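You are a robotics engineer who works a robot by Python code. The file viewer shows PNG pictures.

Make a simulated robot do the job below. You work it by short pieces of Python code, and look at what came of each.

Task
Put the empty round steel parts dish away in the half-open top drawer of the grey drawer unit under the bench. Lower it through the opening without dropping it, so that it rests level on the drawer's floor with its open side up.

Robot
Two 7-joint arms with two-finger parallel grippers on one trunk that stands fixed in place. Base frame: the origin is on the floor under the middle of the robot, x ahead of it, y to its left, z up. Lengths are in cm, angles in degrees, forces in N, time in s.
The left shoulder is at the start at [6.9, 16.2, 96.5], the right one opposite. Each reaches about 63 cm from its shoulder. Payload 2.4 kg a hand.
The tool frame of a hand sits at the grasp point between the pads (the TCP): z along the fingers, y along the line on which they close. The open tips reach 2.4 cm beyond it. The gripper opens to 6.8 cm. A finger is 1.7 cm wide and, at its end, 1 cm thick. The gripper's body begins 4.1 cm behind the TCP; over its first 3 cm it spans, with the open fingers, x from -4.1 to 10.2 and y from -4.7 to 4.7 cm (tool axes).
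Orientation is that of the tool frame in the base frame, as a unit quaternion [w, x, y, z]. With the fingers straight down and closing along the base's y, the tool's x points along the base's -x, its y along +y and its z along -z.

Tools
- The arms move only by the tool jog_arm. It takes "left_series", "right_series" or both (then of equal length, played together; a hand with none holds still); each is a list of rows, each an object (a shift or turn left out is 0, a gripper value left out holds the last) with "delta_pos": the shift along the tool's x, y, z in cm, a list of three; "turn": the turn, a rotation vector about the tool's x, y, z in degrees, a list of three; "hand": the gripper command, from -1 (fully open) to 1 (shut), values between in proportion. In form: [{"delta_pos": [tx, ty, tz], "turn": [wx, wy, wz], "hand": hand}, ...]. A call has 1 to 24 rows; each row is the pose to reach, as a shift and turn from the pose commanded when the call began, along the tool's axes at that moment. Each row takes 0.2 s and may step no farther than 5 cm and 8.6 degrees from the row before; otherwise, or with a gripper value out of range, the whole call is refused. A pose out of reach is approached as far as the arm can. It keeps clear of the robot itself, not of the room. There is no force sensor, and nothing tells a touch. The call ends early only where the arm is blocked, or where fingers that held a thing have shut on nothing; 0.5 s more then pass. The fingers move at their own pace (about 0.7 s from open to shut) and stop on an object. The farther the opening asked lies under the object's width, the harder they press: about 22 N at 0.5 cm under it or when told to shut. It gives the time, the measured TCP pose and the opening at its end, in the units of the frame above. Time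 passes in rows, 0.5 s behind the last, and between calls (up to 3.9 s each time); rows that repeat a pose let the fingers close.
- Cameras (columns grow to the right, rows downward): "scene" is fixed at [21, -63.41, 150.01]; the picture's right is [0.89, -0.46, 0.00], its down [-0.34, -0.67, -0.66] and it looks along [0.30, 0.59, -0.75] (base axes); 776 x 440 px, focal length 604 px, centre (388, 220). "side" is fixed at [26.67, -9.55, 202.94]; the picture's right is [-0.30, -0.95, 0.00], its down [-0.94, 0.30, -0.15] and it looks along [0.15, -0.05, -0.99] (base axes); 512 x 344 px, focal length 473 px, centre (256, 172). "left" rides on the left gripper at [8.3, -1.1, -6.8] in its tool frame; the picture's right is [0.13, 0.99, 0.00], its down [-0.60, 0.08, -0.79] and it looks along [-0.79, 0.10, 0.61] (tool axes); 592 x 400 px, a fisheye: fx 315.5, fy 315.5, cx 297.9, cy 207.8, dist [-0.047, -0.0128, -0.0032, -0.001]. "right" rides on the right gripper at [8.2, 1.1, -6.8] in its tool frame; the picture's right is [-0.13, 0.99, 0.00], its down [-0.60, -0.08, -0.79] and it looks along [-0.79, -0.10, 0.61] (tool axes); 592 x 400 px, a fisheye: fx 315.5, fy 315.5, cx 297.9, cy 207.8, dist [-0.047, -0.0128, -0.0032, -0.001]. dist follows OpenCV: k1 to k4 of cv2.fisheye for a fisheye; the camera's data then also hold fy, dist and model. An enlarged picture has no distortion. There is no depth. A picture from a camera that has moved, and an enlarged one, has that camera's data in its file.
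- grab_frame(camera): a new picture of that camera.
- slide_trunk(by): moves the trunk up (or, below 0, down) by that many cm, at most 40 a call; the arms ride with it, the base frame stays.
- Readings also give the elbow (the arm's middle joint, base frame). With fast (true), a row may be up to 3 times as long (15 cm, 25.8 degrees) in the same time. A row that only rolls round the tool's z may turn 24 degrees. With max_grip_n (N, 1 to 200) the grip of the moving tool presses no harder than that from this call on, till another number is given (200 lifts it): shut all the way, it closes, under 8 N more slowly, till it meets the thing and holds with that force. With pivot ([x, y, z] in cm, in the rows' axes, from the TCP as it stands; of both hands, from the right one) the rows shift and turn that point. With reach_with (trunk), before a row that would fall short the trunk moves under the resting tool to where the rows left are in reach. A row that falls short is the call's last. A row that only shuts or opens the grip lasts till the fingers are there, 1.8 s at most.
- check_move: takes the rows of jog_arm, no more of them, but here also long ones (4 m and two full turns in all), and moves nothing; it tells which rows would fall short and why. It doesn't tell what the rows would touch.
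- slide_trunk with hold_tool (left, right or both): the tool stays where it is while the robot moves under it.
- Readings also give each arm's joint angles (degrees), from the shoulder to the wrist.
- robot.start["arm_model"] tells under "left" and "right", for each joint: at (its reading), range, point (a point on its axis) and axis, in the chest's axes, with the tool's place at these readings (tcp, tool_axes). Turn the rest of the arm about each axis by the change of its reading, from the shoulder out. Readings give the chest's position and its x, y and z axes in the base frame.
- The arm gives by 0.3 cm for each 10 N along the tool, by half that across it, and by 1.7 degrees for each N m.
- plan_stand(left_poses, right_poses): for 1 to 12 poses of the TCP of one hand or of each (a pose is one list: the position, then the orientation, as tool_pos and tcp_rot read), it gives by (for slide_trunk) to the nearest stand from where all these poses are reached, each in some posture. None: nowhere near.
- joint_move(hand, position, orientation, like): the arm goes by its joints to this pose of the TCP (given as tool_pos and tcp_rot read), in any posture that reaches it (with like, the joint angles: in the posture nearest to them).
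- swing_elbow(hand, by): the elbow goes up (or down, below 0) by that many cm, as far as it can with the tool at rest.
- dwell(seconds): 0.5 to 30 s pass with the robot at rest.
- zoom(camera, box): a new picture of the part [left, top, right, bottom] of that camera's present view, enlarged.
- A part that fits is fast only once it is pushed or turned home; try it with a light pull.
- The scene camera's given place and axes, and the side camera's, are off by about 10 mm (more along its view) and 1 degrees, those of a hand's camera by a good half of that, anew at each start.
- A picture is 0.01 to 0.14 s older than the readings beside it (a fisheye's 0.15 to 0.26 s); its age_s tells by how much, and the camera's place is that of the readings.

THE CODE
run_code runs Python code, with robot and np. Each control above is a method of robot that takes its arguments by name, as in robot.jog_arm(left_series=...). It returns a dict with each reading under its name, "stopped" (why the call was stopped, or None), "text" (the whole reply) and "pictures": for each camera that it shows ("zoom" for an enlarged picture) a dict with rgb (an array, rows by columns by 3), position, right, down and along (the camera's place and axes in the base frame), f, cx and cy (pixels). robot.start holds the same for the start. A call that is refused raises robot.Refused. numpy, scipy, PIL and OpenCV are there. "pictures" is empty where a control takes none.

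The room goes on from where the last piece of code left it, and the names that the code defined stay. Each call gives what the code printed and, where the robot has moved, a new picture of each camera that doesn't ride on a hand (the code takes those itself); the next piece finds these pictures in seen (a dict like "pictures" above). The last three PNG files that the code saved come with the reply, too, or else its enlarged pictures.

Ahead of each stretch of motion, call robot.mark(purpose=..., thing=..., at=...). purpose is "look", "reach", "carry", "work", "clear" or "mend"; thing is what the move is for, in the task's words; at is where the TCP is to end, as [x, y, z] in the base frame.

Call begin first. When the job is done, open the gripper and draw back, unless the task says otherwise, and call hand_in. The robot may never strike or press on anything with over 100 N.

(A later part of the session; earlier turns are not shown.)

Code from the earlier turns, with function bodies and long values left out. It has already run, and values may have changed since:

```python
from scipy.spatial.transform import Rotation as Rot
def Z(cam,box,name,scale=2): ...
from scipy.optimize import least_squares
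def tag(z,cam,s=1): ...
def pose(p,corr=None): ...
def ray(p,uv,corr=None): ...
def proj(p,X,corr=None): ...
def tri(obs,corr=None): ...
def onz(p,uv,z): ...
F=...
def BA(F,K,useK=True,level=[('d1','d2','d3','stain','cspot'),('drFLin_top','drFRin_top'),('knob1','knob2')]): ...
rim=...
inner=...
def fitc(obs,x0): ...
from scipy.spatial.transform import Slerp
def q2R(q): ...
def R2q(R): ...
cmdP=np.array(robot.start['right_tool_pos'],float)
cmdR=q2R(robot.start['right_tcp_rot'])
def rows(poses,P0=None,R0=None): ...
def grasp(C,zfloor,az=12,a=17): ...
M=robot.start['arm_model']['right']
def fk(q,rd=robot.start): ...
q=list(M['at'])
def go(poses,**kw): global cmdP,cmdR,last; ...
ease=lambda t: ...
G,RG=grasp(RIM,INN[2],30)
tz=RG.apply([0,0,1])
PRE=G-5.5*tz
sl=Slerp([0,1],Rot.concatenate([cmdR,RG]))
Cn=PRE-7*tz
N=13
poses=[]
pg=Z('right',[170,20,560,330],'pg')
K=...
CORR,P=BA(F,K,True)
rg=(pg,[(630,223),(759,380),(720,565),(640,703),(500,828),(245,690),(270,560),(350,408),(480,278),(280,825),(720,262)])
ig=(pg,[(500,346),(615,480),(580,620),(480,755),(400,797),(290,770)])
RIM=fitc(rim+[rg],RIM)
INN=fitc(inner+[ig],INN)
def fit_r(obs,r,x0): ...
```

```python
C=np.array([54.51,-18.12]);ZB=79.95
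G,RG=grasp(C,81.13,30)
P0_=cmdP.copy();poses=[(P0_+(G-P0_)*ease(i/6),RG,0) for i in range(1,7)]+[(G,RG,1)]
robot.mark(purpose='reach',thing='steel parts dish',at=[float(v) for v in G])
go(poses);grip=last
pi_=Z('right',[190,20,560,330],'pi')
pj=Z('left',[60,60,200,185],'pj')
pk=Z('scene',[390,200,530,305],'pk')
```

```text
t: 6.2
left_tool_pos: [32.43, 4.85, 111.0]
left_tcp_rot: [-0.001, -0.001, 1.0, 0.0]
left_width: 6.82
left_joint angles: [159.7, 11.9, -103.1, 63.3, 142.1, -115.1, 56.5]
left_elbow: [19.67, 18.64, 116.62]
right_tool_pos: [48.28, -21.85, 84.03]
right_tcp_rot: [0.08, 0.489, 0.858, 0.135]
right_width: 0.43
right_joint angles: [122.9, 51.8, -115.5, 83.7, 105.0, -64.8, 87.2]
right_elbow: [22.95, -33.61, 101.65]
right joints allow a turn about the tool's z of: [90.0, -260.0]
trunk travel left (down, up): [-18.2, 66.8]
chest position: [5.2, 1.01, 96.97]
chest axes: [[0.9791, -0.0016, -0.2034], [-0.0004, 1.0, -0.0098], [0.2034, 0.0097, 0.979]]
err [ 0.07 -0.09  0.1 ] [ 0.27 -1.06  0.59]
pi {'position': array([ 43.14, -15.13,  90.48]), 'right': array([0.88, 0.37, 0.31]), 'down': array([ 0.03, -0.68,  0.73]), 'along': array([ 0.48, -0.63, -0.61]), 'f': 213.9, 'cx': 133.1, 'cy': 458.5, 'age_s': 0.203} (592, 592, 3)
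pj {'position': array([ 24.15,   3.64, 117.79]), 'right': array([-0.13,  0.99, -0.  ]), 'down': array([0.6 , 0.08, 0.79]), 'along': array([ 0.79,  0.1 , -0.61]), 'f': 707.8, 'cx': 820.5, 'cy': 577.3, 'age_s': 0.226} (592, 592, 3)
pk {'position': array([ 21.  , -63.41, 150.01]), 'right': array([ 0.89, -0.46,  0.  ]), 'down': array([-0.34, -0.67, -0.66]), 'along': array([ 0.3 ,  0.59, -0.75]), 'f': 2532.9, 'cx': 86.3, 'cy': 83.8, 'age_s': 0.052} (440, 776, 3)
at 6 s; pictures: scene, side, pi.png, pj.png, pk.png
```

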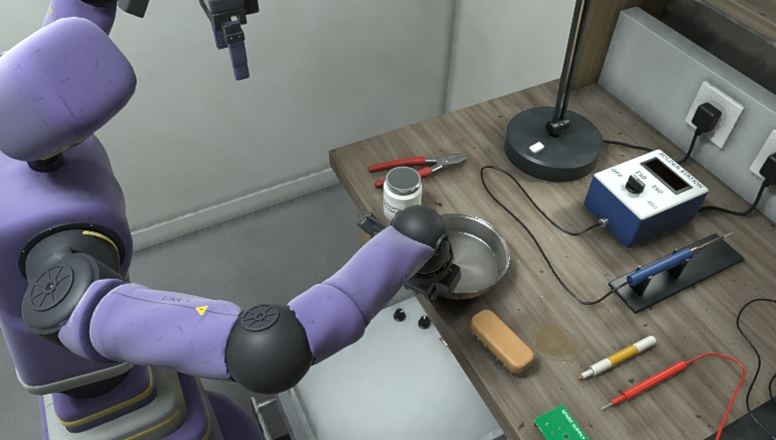

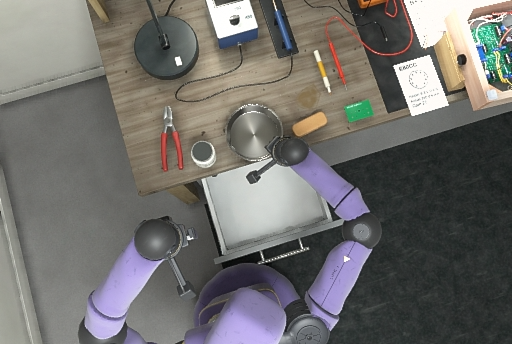

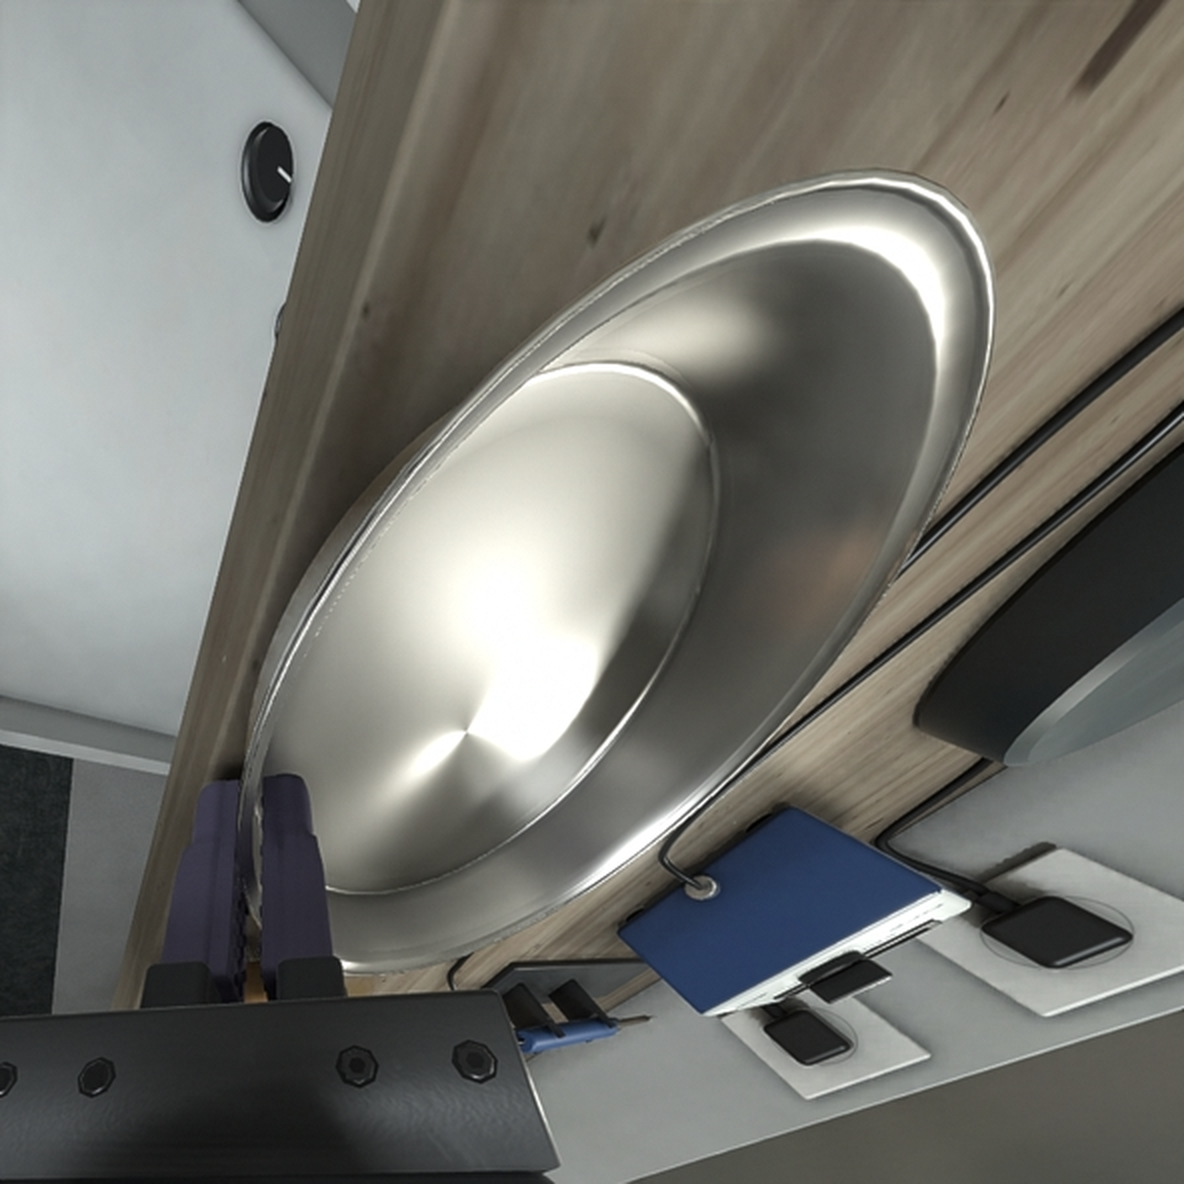

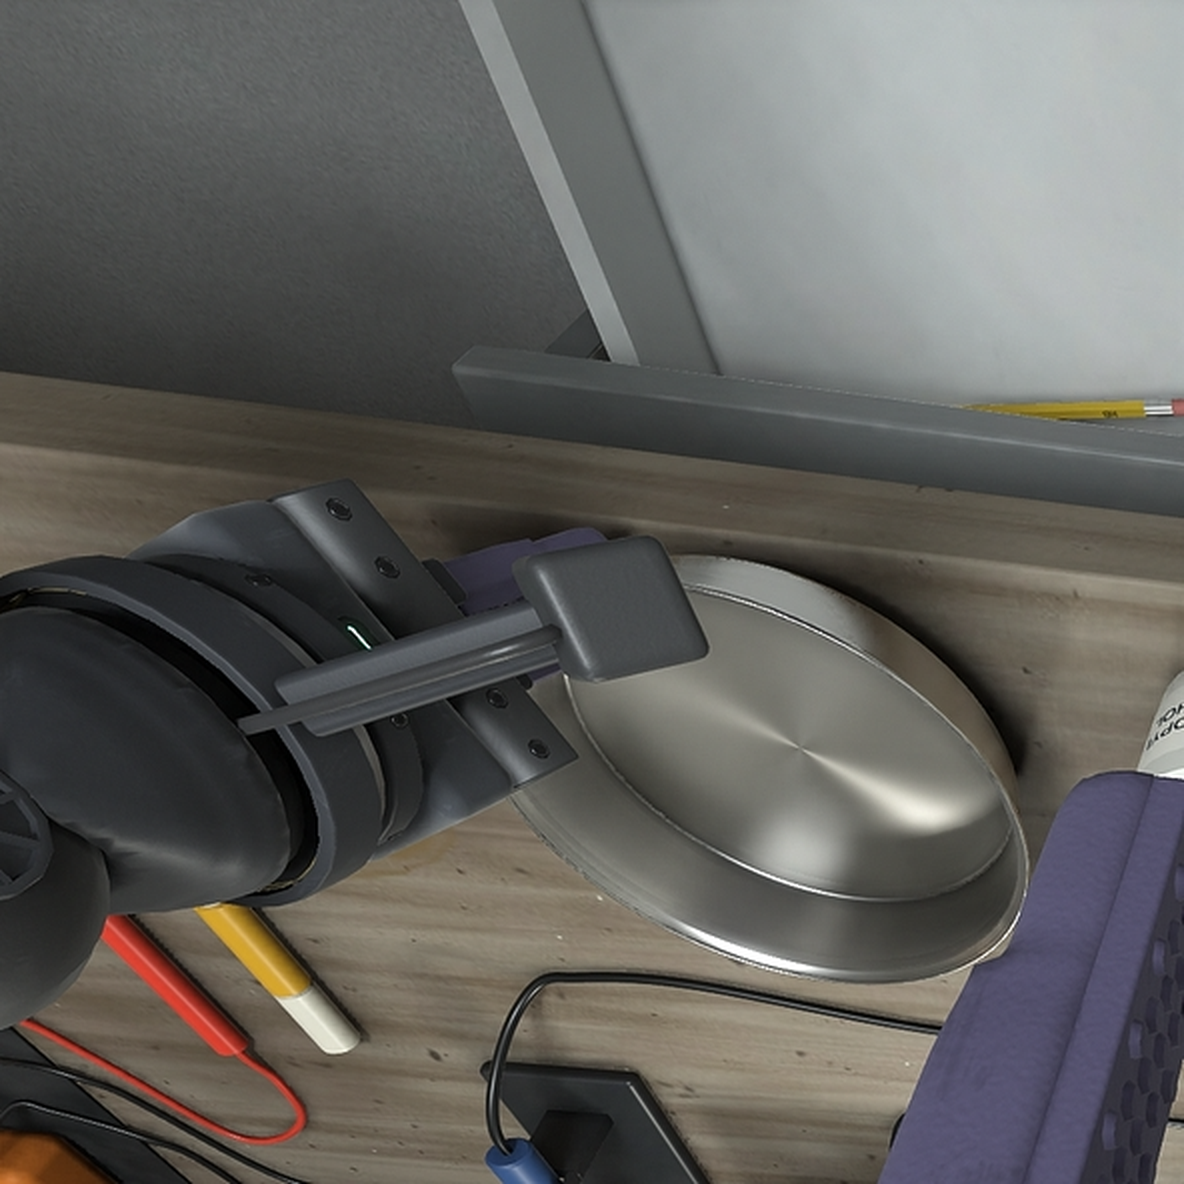

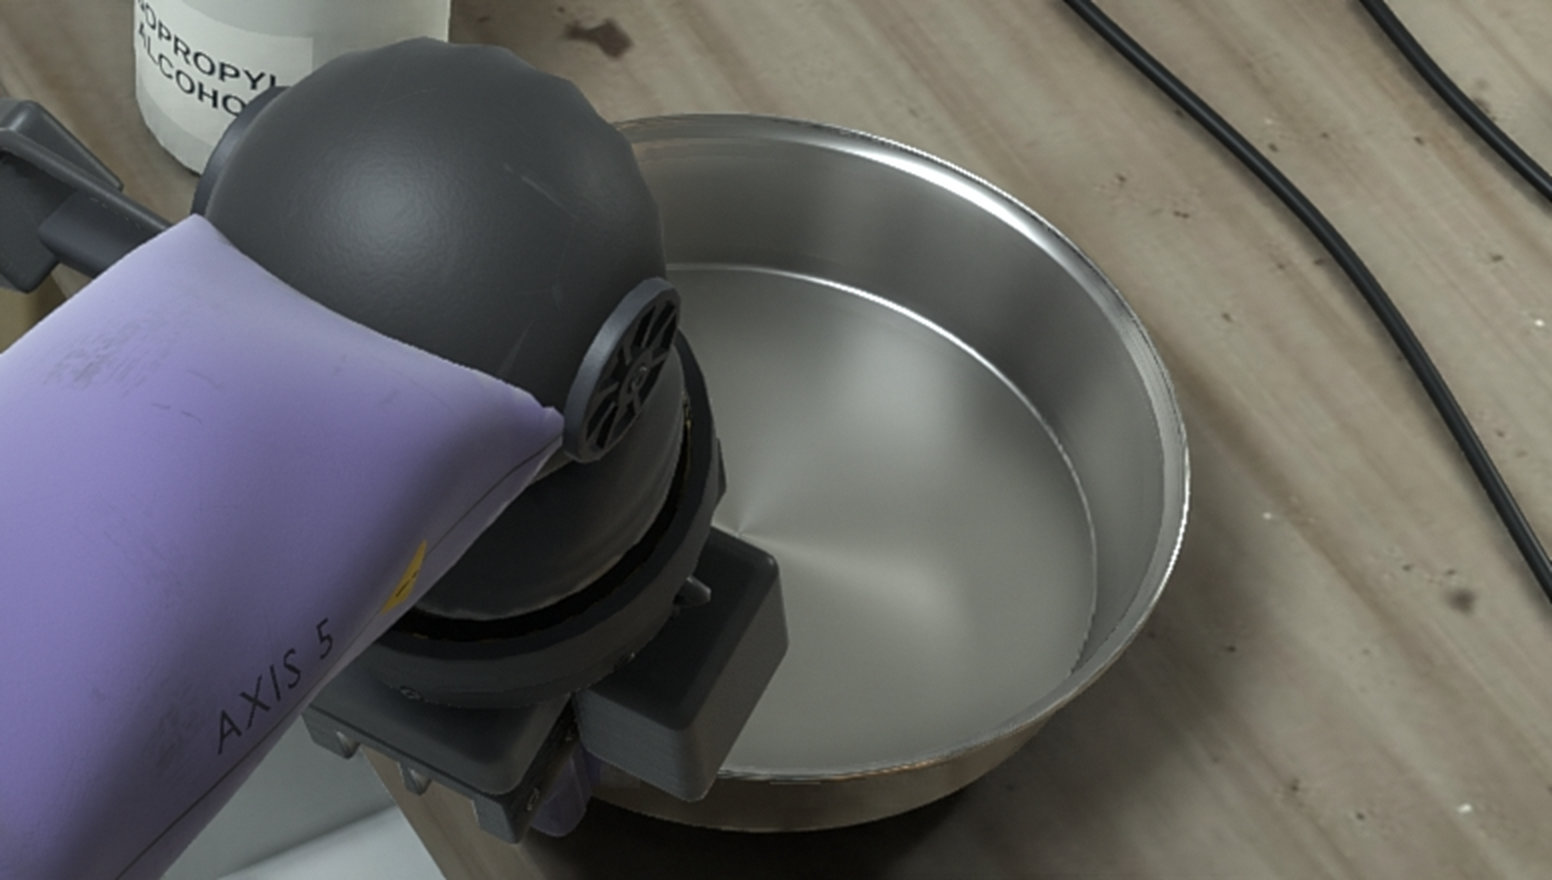

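```python
Cg=tri([(pi_,(466,731)),(pj,(801,748)),(pk,(738,533))]);print(Cg)
off=G-np.array([Cg[0][0],Cg[0][1],ZB]);ZF=49.0
robot.mark(purpose='carry',thing='steel parts dish',at=[float(v) for v in off+[42.5,-19,ZF]])
P0_=cmdP.copy();poses=[(P0_+np.array([-1.0*ease(i/5)**3,0,4.5*ease(i/5)]),RG,1) for i in range(1,6)]
go(poses);lift=last
pm=Z('right',[190,20,560,330],'pm')
pn=Z('left',[50,70,190,205],'pn')
po=Z('scene',[390,180,530,290],'po')
```

```text
(array([ 54.19, -18.3 ,  81.09]), [0.19, 0.12, 0.09])
t: 7.5
left_tool_pos: [32.42, 4.84, 111.03]
left_tcp_rot: [-0.001, -0.001, 1.0, 0.0]
left_width: 6.82
left_joint angles: [159.8, 12.2, -103.1, 63.4, 142.1, -115.2, 56.5]
left_elbow: [20.06, 18.75, 116.5]
right_tool_pos: [47.19, -22.04, 88.46]
right_tcp_rot: [0.073, 0.494, 0.857, 0.125]
right_width: 0.36
right_joint angles: [130.6, 52.0, -115.9, 84.6, 108.3, -72.3, 88.5]
right_elbow: [21.84, -33.22, 103.48]
right joints allow a turn about the tool's z of: [90.0, -260.0]
trunk travel left (down, up): [-18.2, 66.8]
chest position: [5.4, 0.91, 96.93]
chest axes: [[0.979, -0.0019, -0.204], [0.0, 1.0, -0.009], [0.204, 0.0088, 0.9789]]
err [-0.02 -0.28  0.03] [-0.26  0.26  0.07]
pm {'position': array([ 42.24, -15.18,  95.12]), 'right': array([0.89, 0.36, 0.29]), 'down': array([ 0.04, -0.67,  0.74]), 'along': array([ 0.46, -0.64, -0.61]), 'f': 213.9, 'cx': 133.1, 'cy': 458.5, 'age_s': 0.203} (592, 592, 3)
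pn {'position': array([ 24.14,   3.63, 117.82]), 'right': array([-0.13,  0.99, -0.  ]), 'down': array([0.6 , 0.08, 0.79]), 'along': array([ 0.79,  0.1 , -0.61]), 'f': 680.2, 'cx': 835.5, 'cy': 531.3, 'age_s': 0.226} (592, 592, 3)
po {'position': array([ 21.  , -63.41, 150.01]), 'right': array([ 0.89, -0.46,  0.  ]), 'down': array([-0.34, -0.67, -0.66]), 'along': array([ 0.3 ,  0.59, -0.75]), 'f': 2417.8, 'cx': 100.0, 'cy': 160.0, 'age_s': 0.085} (440, 776, 3)
at 8 s; pictures: scene, side, pm.png, pn.png, po.png
```

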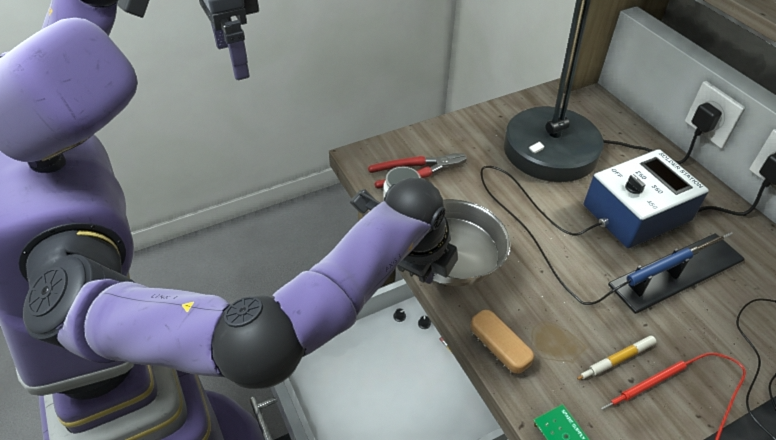

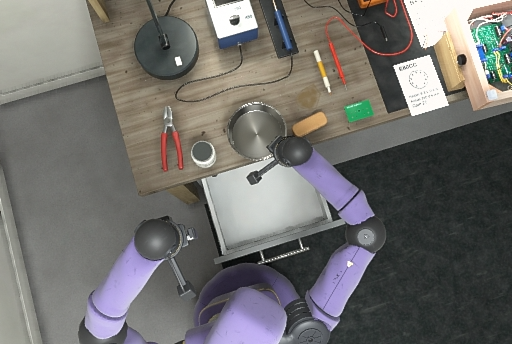

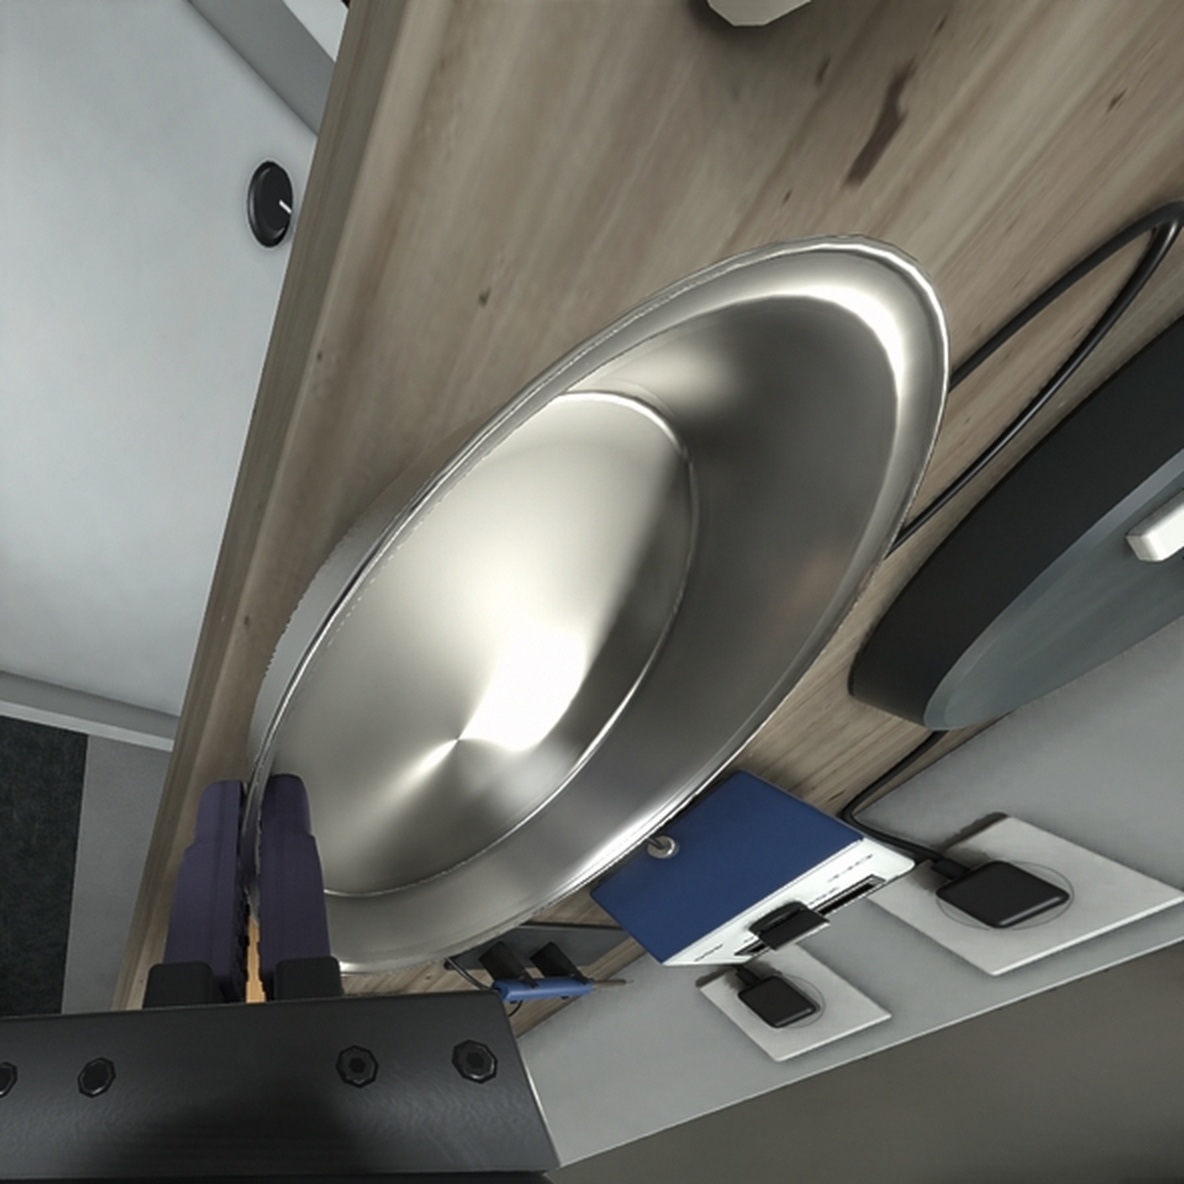

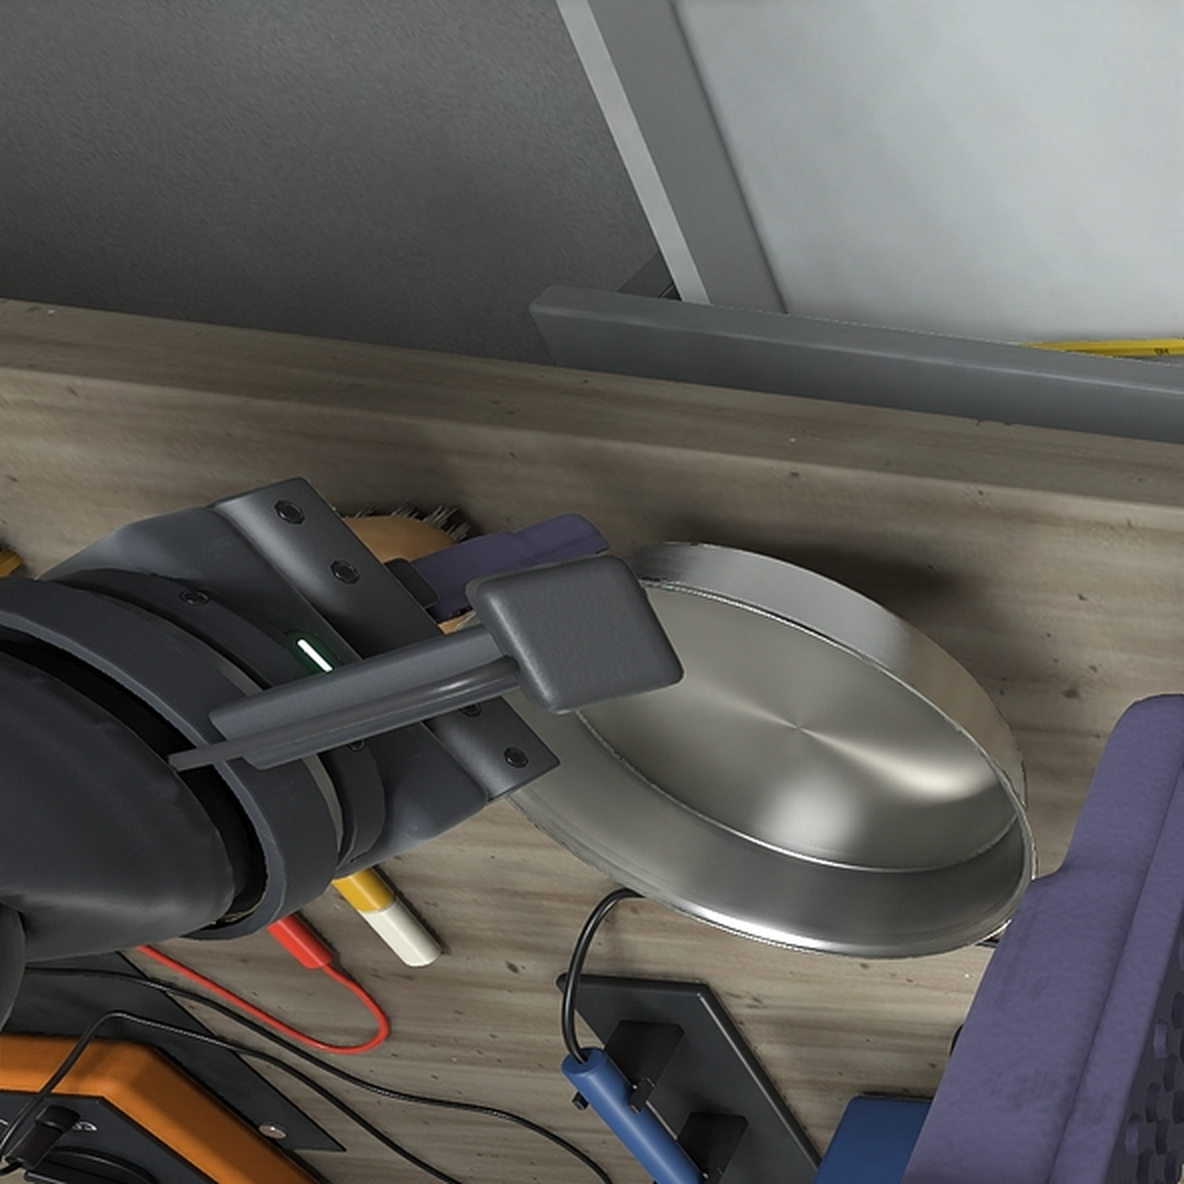

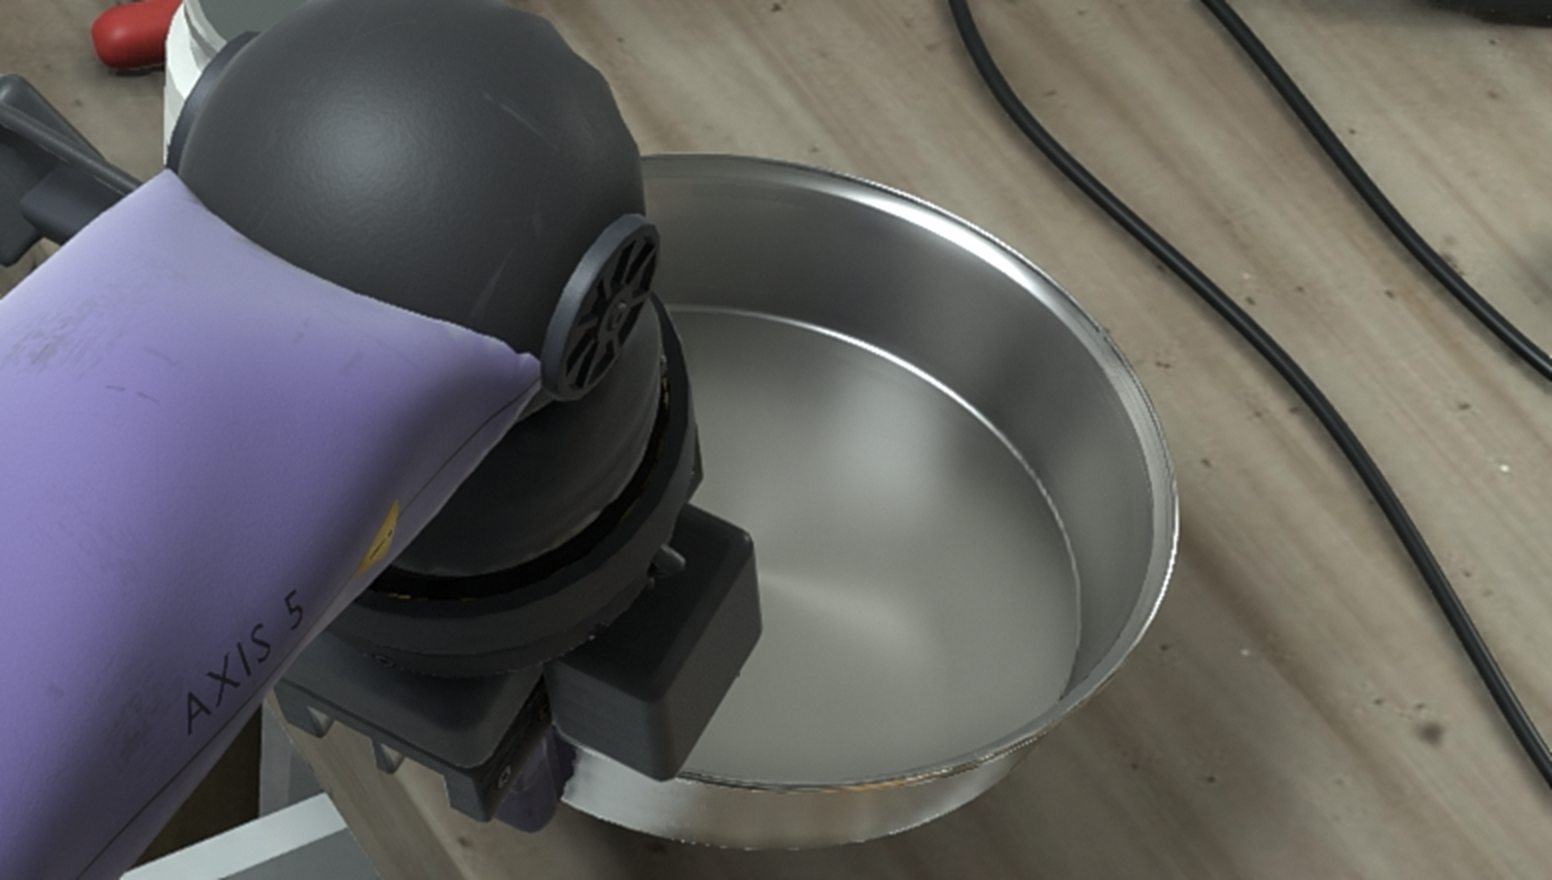

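```python
def fitdish(rims,inns,cents,c0):
    H=RIM[2]-INN[2]
    def res(x):
        c=x[:3];n=Rot.from_rotvec([x[3],x[4],0],degrees=True).apply([0,0,1]);r=[]
        for obs,cc,rad in((rims,c+H*n,RIM[3]),(inns,c,INN[3])):
            for p,l in obs:
                for uv in l:
                    o,d=ray(p,uv);X=o+d*((cc-o)@n)/(d@n);r.append(np.linalg.norm(X-cc)-rad)
        for p,uv in cents:
            o,d=ray(p,uv);r+=list(np.cross(c-o,d))
        return r
    s=least_squares(res,list(c0)+[0,0]);print(s.x,round(np.std(s.fun),3));return s.x
ri=(pi_,[(870,169),(995,300),(945,510),(850,655),(700,808),(500,940),(380,975),(700,218),(550,325),(400,475),(290,645),(960,200)])
ii=(pi_,[(600,365),(717,490),(685,625),(590,768),(480,856),(370,894)])
rm=(pm,[(845,235),(949,360),(905,530),(800,690),(680,820),(500,935),(380,974),(700,270),(550,365),(400,520),(300,670),(920,265)])
im_=(pm,[(590,394),(696,500),(665,635),(580,765),(480,853),(370,895)])
rn=(pn,[(870,958),(1000,925),(1037,850),(960,725),(850,640),(700,585),(520,815),(620,882),(750,938)])
in_=(pn,[(890,871),(1000,843),(750,838),(630,770)])
ro=(po,[(700,153),(900,191),(1050,277),(1140,390),(1179,520),(1140,640),(1040,730),(900,783),(750,791)])
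io=(po,[(700,307),(880,352),(1010,445),(1080,590)])
Dg=fitdish([ri],[ii],[(pi_,(466,731))],[54,-18,81])
D1=fitdish([rm],[im_],[(pm,(458,739))],[53,-18,85])
D2=fitdish([rn,ro],[in_,io],[(pn,(802,729))],[53,-18,85])
D3=fitdish([rm,rn,ro],[im_,in_,io],[(pm,(458,739)),(pn,(802,729))],[53,-18,85])
```

```text
[ 54.26 -18.22  81.12   1.47   0.02] 0.044
[ 53.29 -18.76  85.34   1.09   2.02] 0.118
[ 53.27 -18.74  84.96  -0.     2.54] 0.073
[ 53.11 -18.74  85.26   1.     1.53] 0.215
at 8 s; pictures: none, as the robot has not moved
```

```python
from scipy.interpolate import BSpline
B0=np.array([53.25,-18.75,85.15-1.17])   # centre of the dish's underside
oT=RG.inv().apply(B0-np.array(lift['right_tool_pos']))
RL=Rot.from_rotvec([0.5,-2.0,0],degrees=True)*RG
Bs=cmdP+RG.apply(oT)
ctrl=np.array([Bs,[44,-19.3,85],[36.8,-20,85],[36.8,-20,78],[37,-20,68],[42.5,-19,60],[42.5,-19,52.5]])
k=3;t=np.r_[[0]*k,np.linspace(0,1,len(ctrl)-k+1),[1]*k];sp=BSpline(t,ctrl,k)
u=np.linspace(0,1,600);pts=sp(u);L=np.r_[0,np.cumsum(np.linalg.norm(np.diff(pts,axis=0),axis=1))]
N=22;sl=Slerp([0,1],Rot.concatenate([RG,RL]));poses=[]
for i in range(1,N+1):
    s=ease(i/N);B=sp(np.interp(s*L[-1],L,u));R=sl(min(1,s*2));poses.append((B-R.apply(oT),R,1));print(B,poses[-1][0])
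ck=robot.check_move(right_series=rows(poses))['text'];print(ck)
m=(pts[:,2]<81.5)&(pts[:,2]>70);print('gap to bench edge',47.7-7.5-pts[m,0].max())
if 'every row' in ck and 47.7-7.5-pts[m,0].max()>1.8:
    robot.mark(purpose='carry',thing='steel parts dish',at=[float(v) for v in np.array([42.5,-19,ZF])-RL.apply(oT)])
    go(poses);hov=last
    pp=Z('right',[190,20,560,330],'pp')
    pq=Z('left',[100,0,290,100],'pq')
    pt=Z('scene',[250,270,520,440],'pt')
```

```text
[ 52.99 -18.49  83.98] [ 46.93 -21.78  88.45]
[ 52.17 -18.56  84.07] [ 46.11 -21.86  88.54]
[ 50.88 -18.68  84.21] [ 44.8  -21.98  88.66]
[ 49.15 -18.84  84.38] [ 43.07 -22.14  88.82]
[ 47.06 -19.03  84.56] [ 40.95 -22.33  88.97]
[ 44.63 -19.25  84.7 ] [ 38.52 -22.56  89.09]
[ 41.94 -19.5   84.68] [ 35.8  -22.81  89.05]
[ 39.1  -19.78  84.11] [ 32.95 -23.09  88.44]
[ 37.17 -19.96  81.85] [ 31.   -23.28  86.15]
[ 36.83 -20.    78.69] [ 30.63 -23.32  82.96]
[ 36.88 -20.    75.44] [ 30.67 -23.32  79.68]
[ 37.16 -19.95  72.21] [ 30.95 -23.28  76.45]
[ 37.85 -19.84  69.1 ] [ 31.64 -23.16  73.34]
[ 38.94 -19.64  66.23] [ 32.73 -22.97  70.47]
[ 40.13 -19.43  63.57] [ 33.92 -22.76  67.81]
[ 41.11 -19.25  61.05] [ 34.9  -22.58  65.29]
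[ 41.79 -19.13  58.72] [ 35.58 -22.46  62.95]
[ 42.2  -19.06  56.64] [ 35.98 -22.38  60.88]
[ 42.4  -19.02  54.92] [ 36.19 -22.35  59.15]
[ 42.48 -19.    53.61] [ 36.27 -22.33  57.85]
[ 42.5  -19.    52.79] [ 36.29 -22.33  57.02]
[ 42.5 -19.   52.5] [ 36.29 -22.33  56.74]
every row is in reach
gap to bench edge 2.612326410407533
t: 13.1
left_tool_pos: [32.45, 4.84, 111.01]
left_tcp_rot: [-0.001, -0.001, 1.0, 0.0]
left_width: 6.82
left_joint angles: [159.9, 12.1, -103.4, 63.3, 142.3, -115.1, 56.2]
left_elbow: [20.12, 18.51, 116.35]
right_tool_pos: [36.52, -22.38, 56.71]
right_tcp_rot: [0.087, 0.493, 0.854, 0.14]
right_width: 0.35
right_joint angles: [78.6, 55.7, -121.0, 91.8, 52.6, -24.7, 123.2]
right_elbow: [20.53, -34.73, 89.13]
right joints allow a turn about the tool's z of: [60.0, -330.0]
trunk travel left (down, up): [-18.2, 66.8]
chest position: [5.39, 0.91, 96.91]
chest axes: [[0.979, -0.0018, -0.2039], [0.0, 1.0, -0.009], [0.2039, 0.0088, 0.9789]]
err [ 0.23 -0.05 -0.03] [-0.04 -0.01 -0.09]
pp {'position': array([ 31.34, -15.66,  63.19]), 'right': array([0.88, 0.36, 0.32]), 'down': array([ 0.01, -0.68,  0.73]), 'along': array([ 0.48, -0.64, -0.6 ]), 'f': 213.9, 'cx': 133.1, 'cy': 458.5, 'age_s': 0.203} (592, 592, 3)
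pq {'position': array([ 24.17,   3.63, 117.8 ]), 'right': array([-0.13,  0.99, -0.  ]), 'down': array([0.6 , 0.08, 0.79]), 'along': array([ 0.79,  0.1 , -0.61]), 'f': 609.8, 'cx': 607.9, 'cy': 724.2, 'age_s': 0.226} (592, 592, 3)
pt {'position': array([ 21.  , -63.41, 150.01]), 'right': array([ 0.89, -0.46,  0.  ]), 'down': array([-0.34, -0.67, -0.66]), 'along': array([ 0.3 ,  0.59, -0.75]), 'f': 1564.4, 'cx': 395.8, 'cy': -129.4, 'age_s': 0.085} (440, 776, 3)
at 13 s; pictures: scene, side, pp.png, pq.png, pt.png
```

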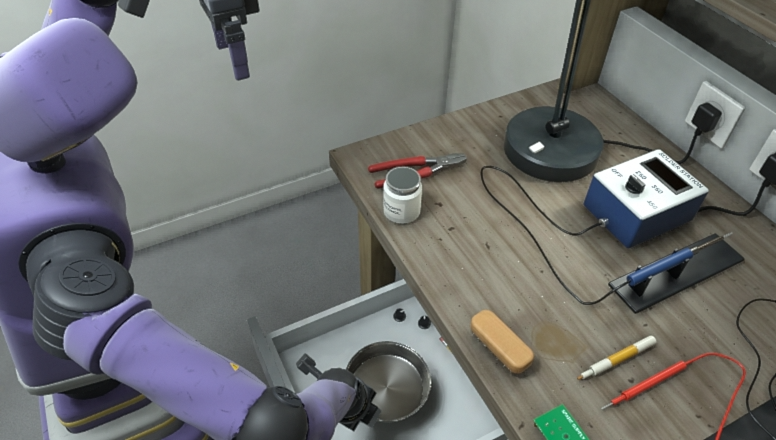

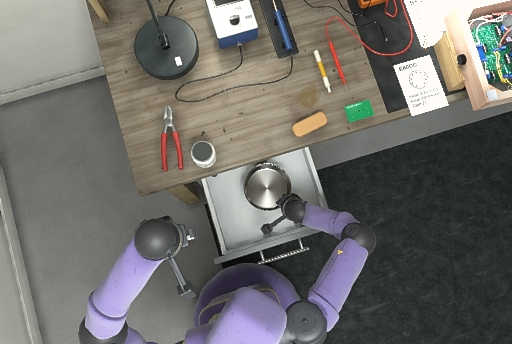

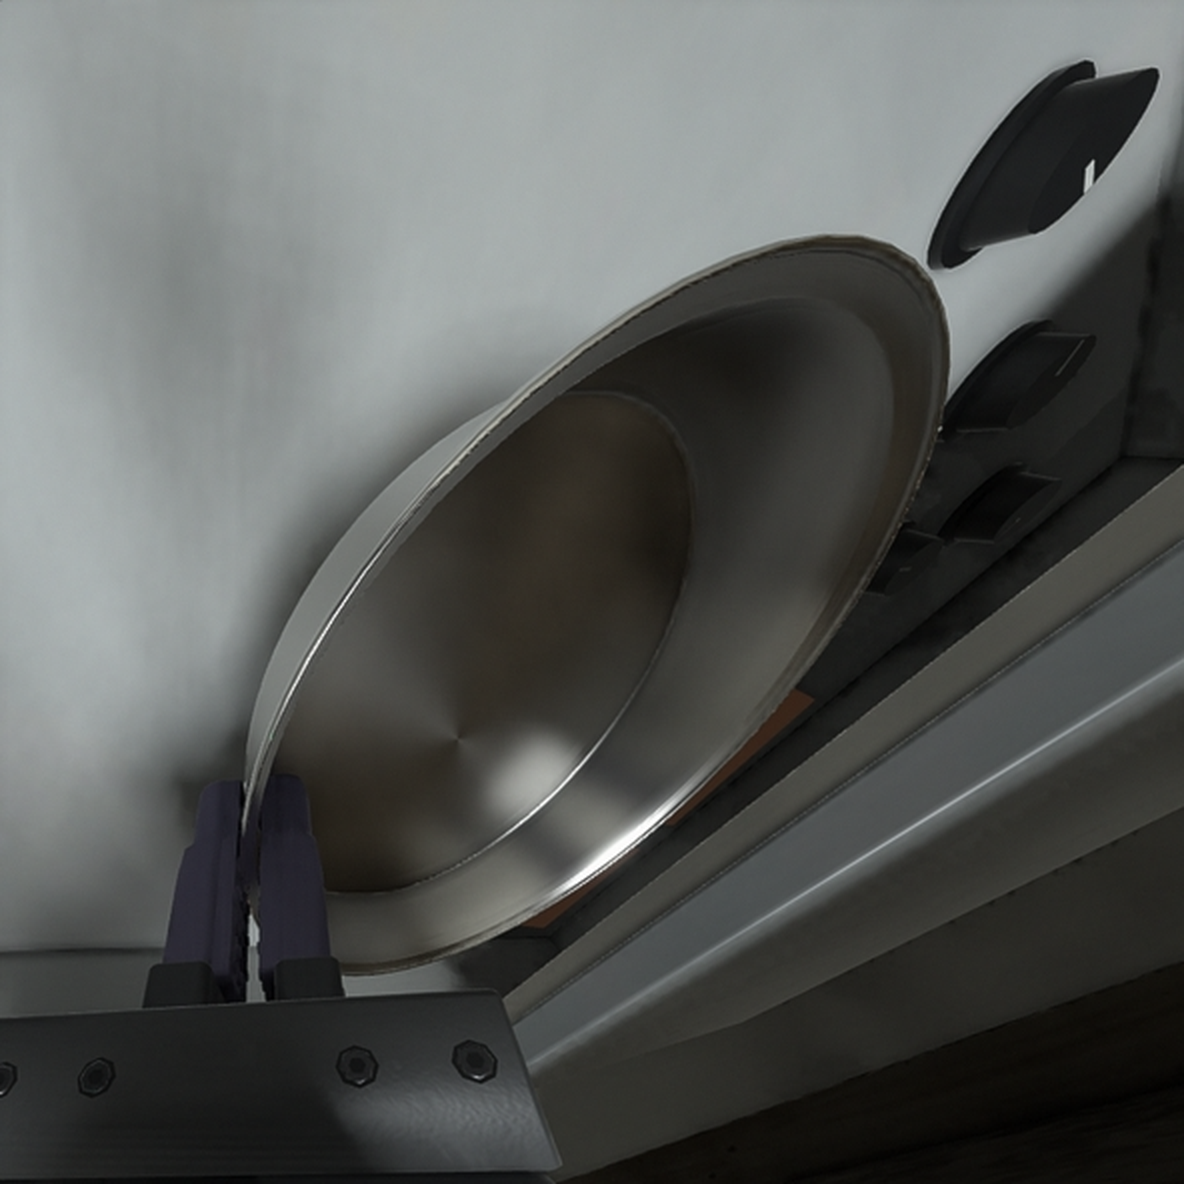

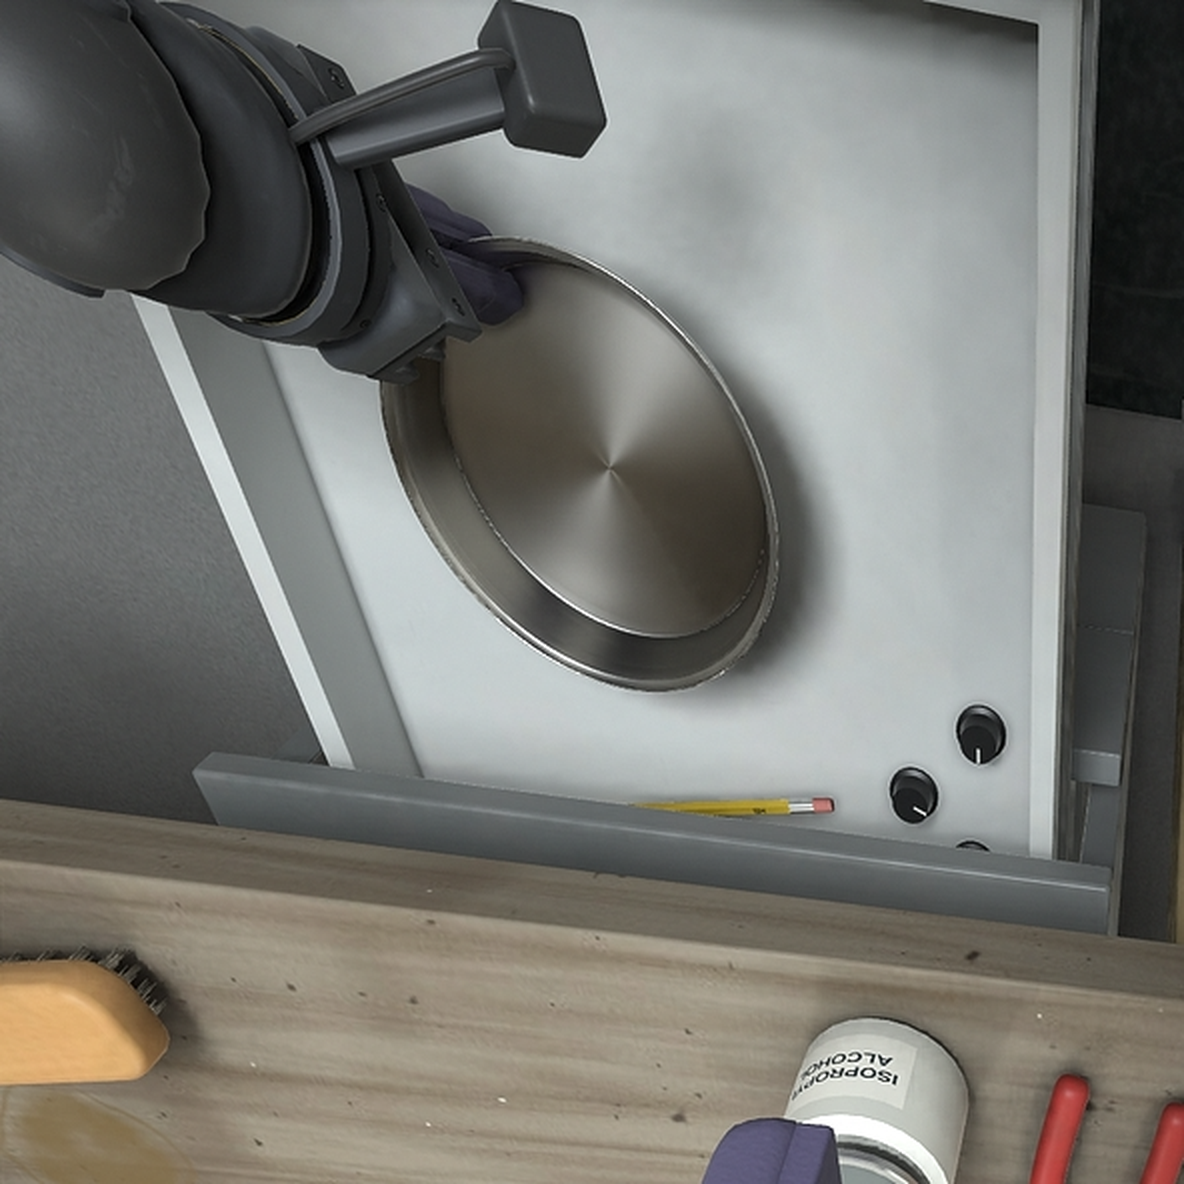

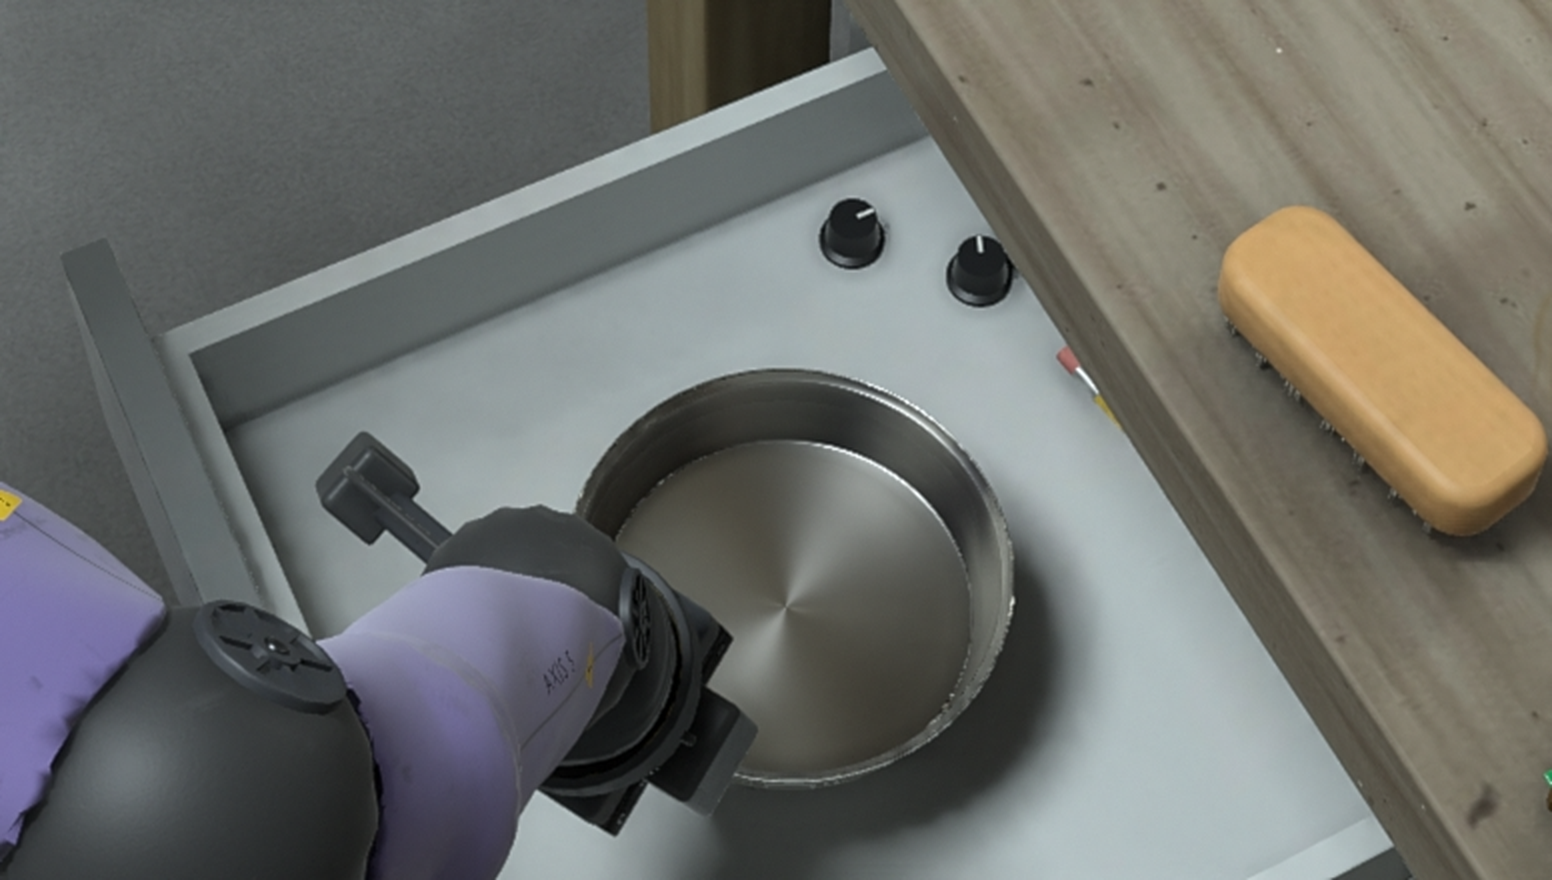

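```python
print('dish',tri([(pq,(610,468)),(pt,(786,608))]),tri([(pq,(610,468)),(pt,(786,608)),(pp,(458,739))]))
print('eraser',tri([(pq,(824,805)),(pt,(1070,361))]))
print('knob1 mark',tri([(pq,(978,755)),(pt,(866,213))]),tri([(pq,(978,755)),(pt,(866,213)),(pp,(1089,178))]))
print('knob2 mark',tri([(pq,(919,811)),(pt,(980,244))]),tri([(pq,(919,811)),(pt,(980,244)),(pp,(1068,361))]))
print('knob1 skirt',tri([(pq,(981,733)),(pt,(852,240))]),tri([(pq,(981,733)),(pt,(852,240)),(pp,(1012,165))]))
rq=(pq,[(380,400),(420,530),(520,638),(660,692),(750,650),(779,550),(730,392),(620,280),(500,236)])
iq=(pq,[(440,385),(480,510),(560,600),(660,637),(740,600)])
rt=(pt,[(790,368),(660,406),(590,485),(930,415),(1015,580),(970,710),(880,772),(790,789)])
it=(pt,[(790,440),(670,477),(920,500),(970,610)])
D4=fitdish([rq,rt],[iq,it],[(pq,(610,468)),(pt,(786,608))],[42,-19,53])
```

```text
dish (array([ 42.43, -19.18,  53.97]), [0.01, 0.01]) (array([ 42.44, -19.12,  53.99]), [0.06, 0.07, 0.12])
eraser (array([ 57.57, -13.08,  49.57]), [0.03, 0.03])
knob1 mark (array([53.43, -4.5 , 50.8 ]), [0.0, 0.0]) (array([53.43, -4.51, 50.81]), [0.01, 0.01, 0.02])
knob2 mark (array([56.65, -7.73, 50.84]), [0.02, 0.02]) (array([56.02, -7.39, 52.16]), [0.1, 0.99, 1.07])
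knob1 skirt (array([52.89, -4.5 , 49.37]), [0.04, 0.04]) (array([52.86, -4.47, 49.38]), [0.06, 0.05, 0.08])
[ 42.44 -19.24  53.95   1.1    1.1 ] 0.074
at 13 s; pictures: none, as the robot has not moved
```

```python
P0_=cmdP.copy();T=P0_+[0,0,-3.7]
robot.mark(purpose='carry',thing='steel parts dish',at=[float(v) for v in T])
go([(P0_+(T-P0_)*ease(i/7),RL,1) for i in range(1,8)]);down=last
pp2=Z('right',[190,20,560,330],'pp2')
pq2=Z('left',[100,0,290,100],'pq2')
pt2=Z('scene',[250,270,520,440],'pt2')
```

```text
t: 15.0
left_tool_pos: [32.44, 4.84, 111.0]
left_tcp_rot: [-0.001, -0.001, 1.0, 0.0]
left_width: 6.82
left_joint angles: [159.9, 12.0, -103.4, 63.2, 142.2, -115.1, 56.2]
left_elbow: [20.12, 18.51, 116.35]
right_tool_pos: [36.48, -22.38, 53.05]
right_tcp_rot: [0.09, 0.492, 0.854, 0.141]
right_width: 0.34
right_joint angles: [72.5, 49.4, -121.8, 81.2, 49.9, -18.0, 126.3]
right_elbow: [21.34, -32.74, 86.85]
right joints allow a turn about the tool's z of: [170.0, -340.0]
trunk travel left (down, up): [-18.2, 66.8]
chest position: [5.35, 0.92, 96.91]
chest axes: [[0.9791, -0.0019, -0.2036], [0.0, 1.0, -0.0091], [0.2036, 0.0089, 0.979]]
err [ 0.19 -0.05  0.01] [-0.12 -0.37 -0.03]
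pp2 {'position': array([ 31.21, -15.81,  59.5 ]), 'right': array([0.87, 0.36, 0.33]), 'down': array([ 0.01, -0.68,  0.73]), 'along': array([ 0.49, -0.64, -0.6 ]), 'f': 213.9, 'cx': 133.1, 'cy': 458.5, 'age_s': 0.203} (592, 592, 3)
pq2 {'position': array([ 24.16,   3.64, 117.79]), 'right': array([-0.13,  0.99, -0.  ]), 'down': array([0.6 , 0.08, 0.79]), 'along': array([ 0.79,  0.1 , -0.61]), 'f': 609.8, 'cx': 607.9, 'cy': 724.2, 'age_s': 0.225} (592, 592, 3)
pt2 {'position': array([ 21.  , -63.41, 150.01]), 'right': array([ 0.89, -0.46,  0.  ]), 'down': array([-0.34, -0.67, -0.66]), 'along': array([ 0.3 ,  0.59, -0.75]), 'f': 1564.4, 'cx': 395.8, 'cy': -129.4, 'age_s': 0.051} (440, 776, 3)
at 15 s; pictures: scene, side, pp2.png, pq2.png, pt2.png
```

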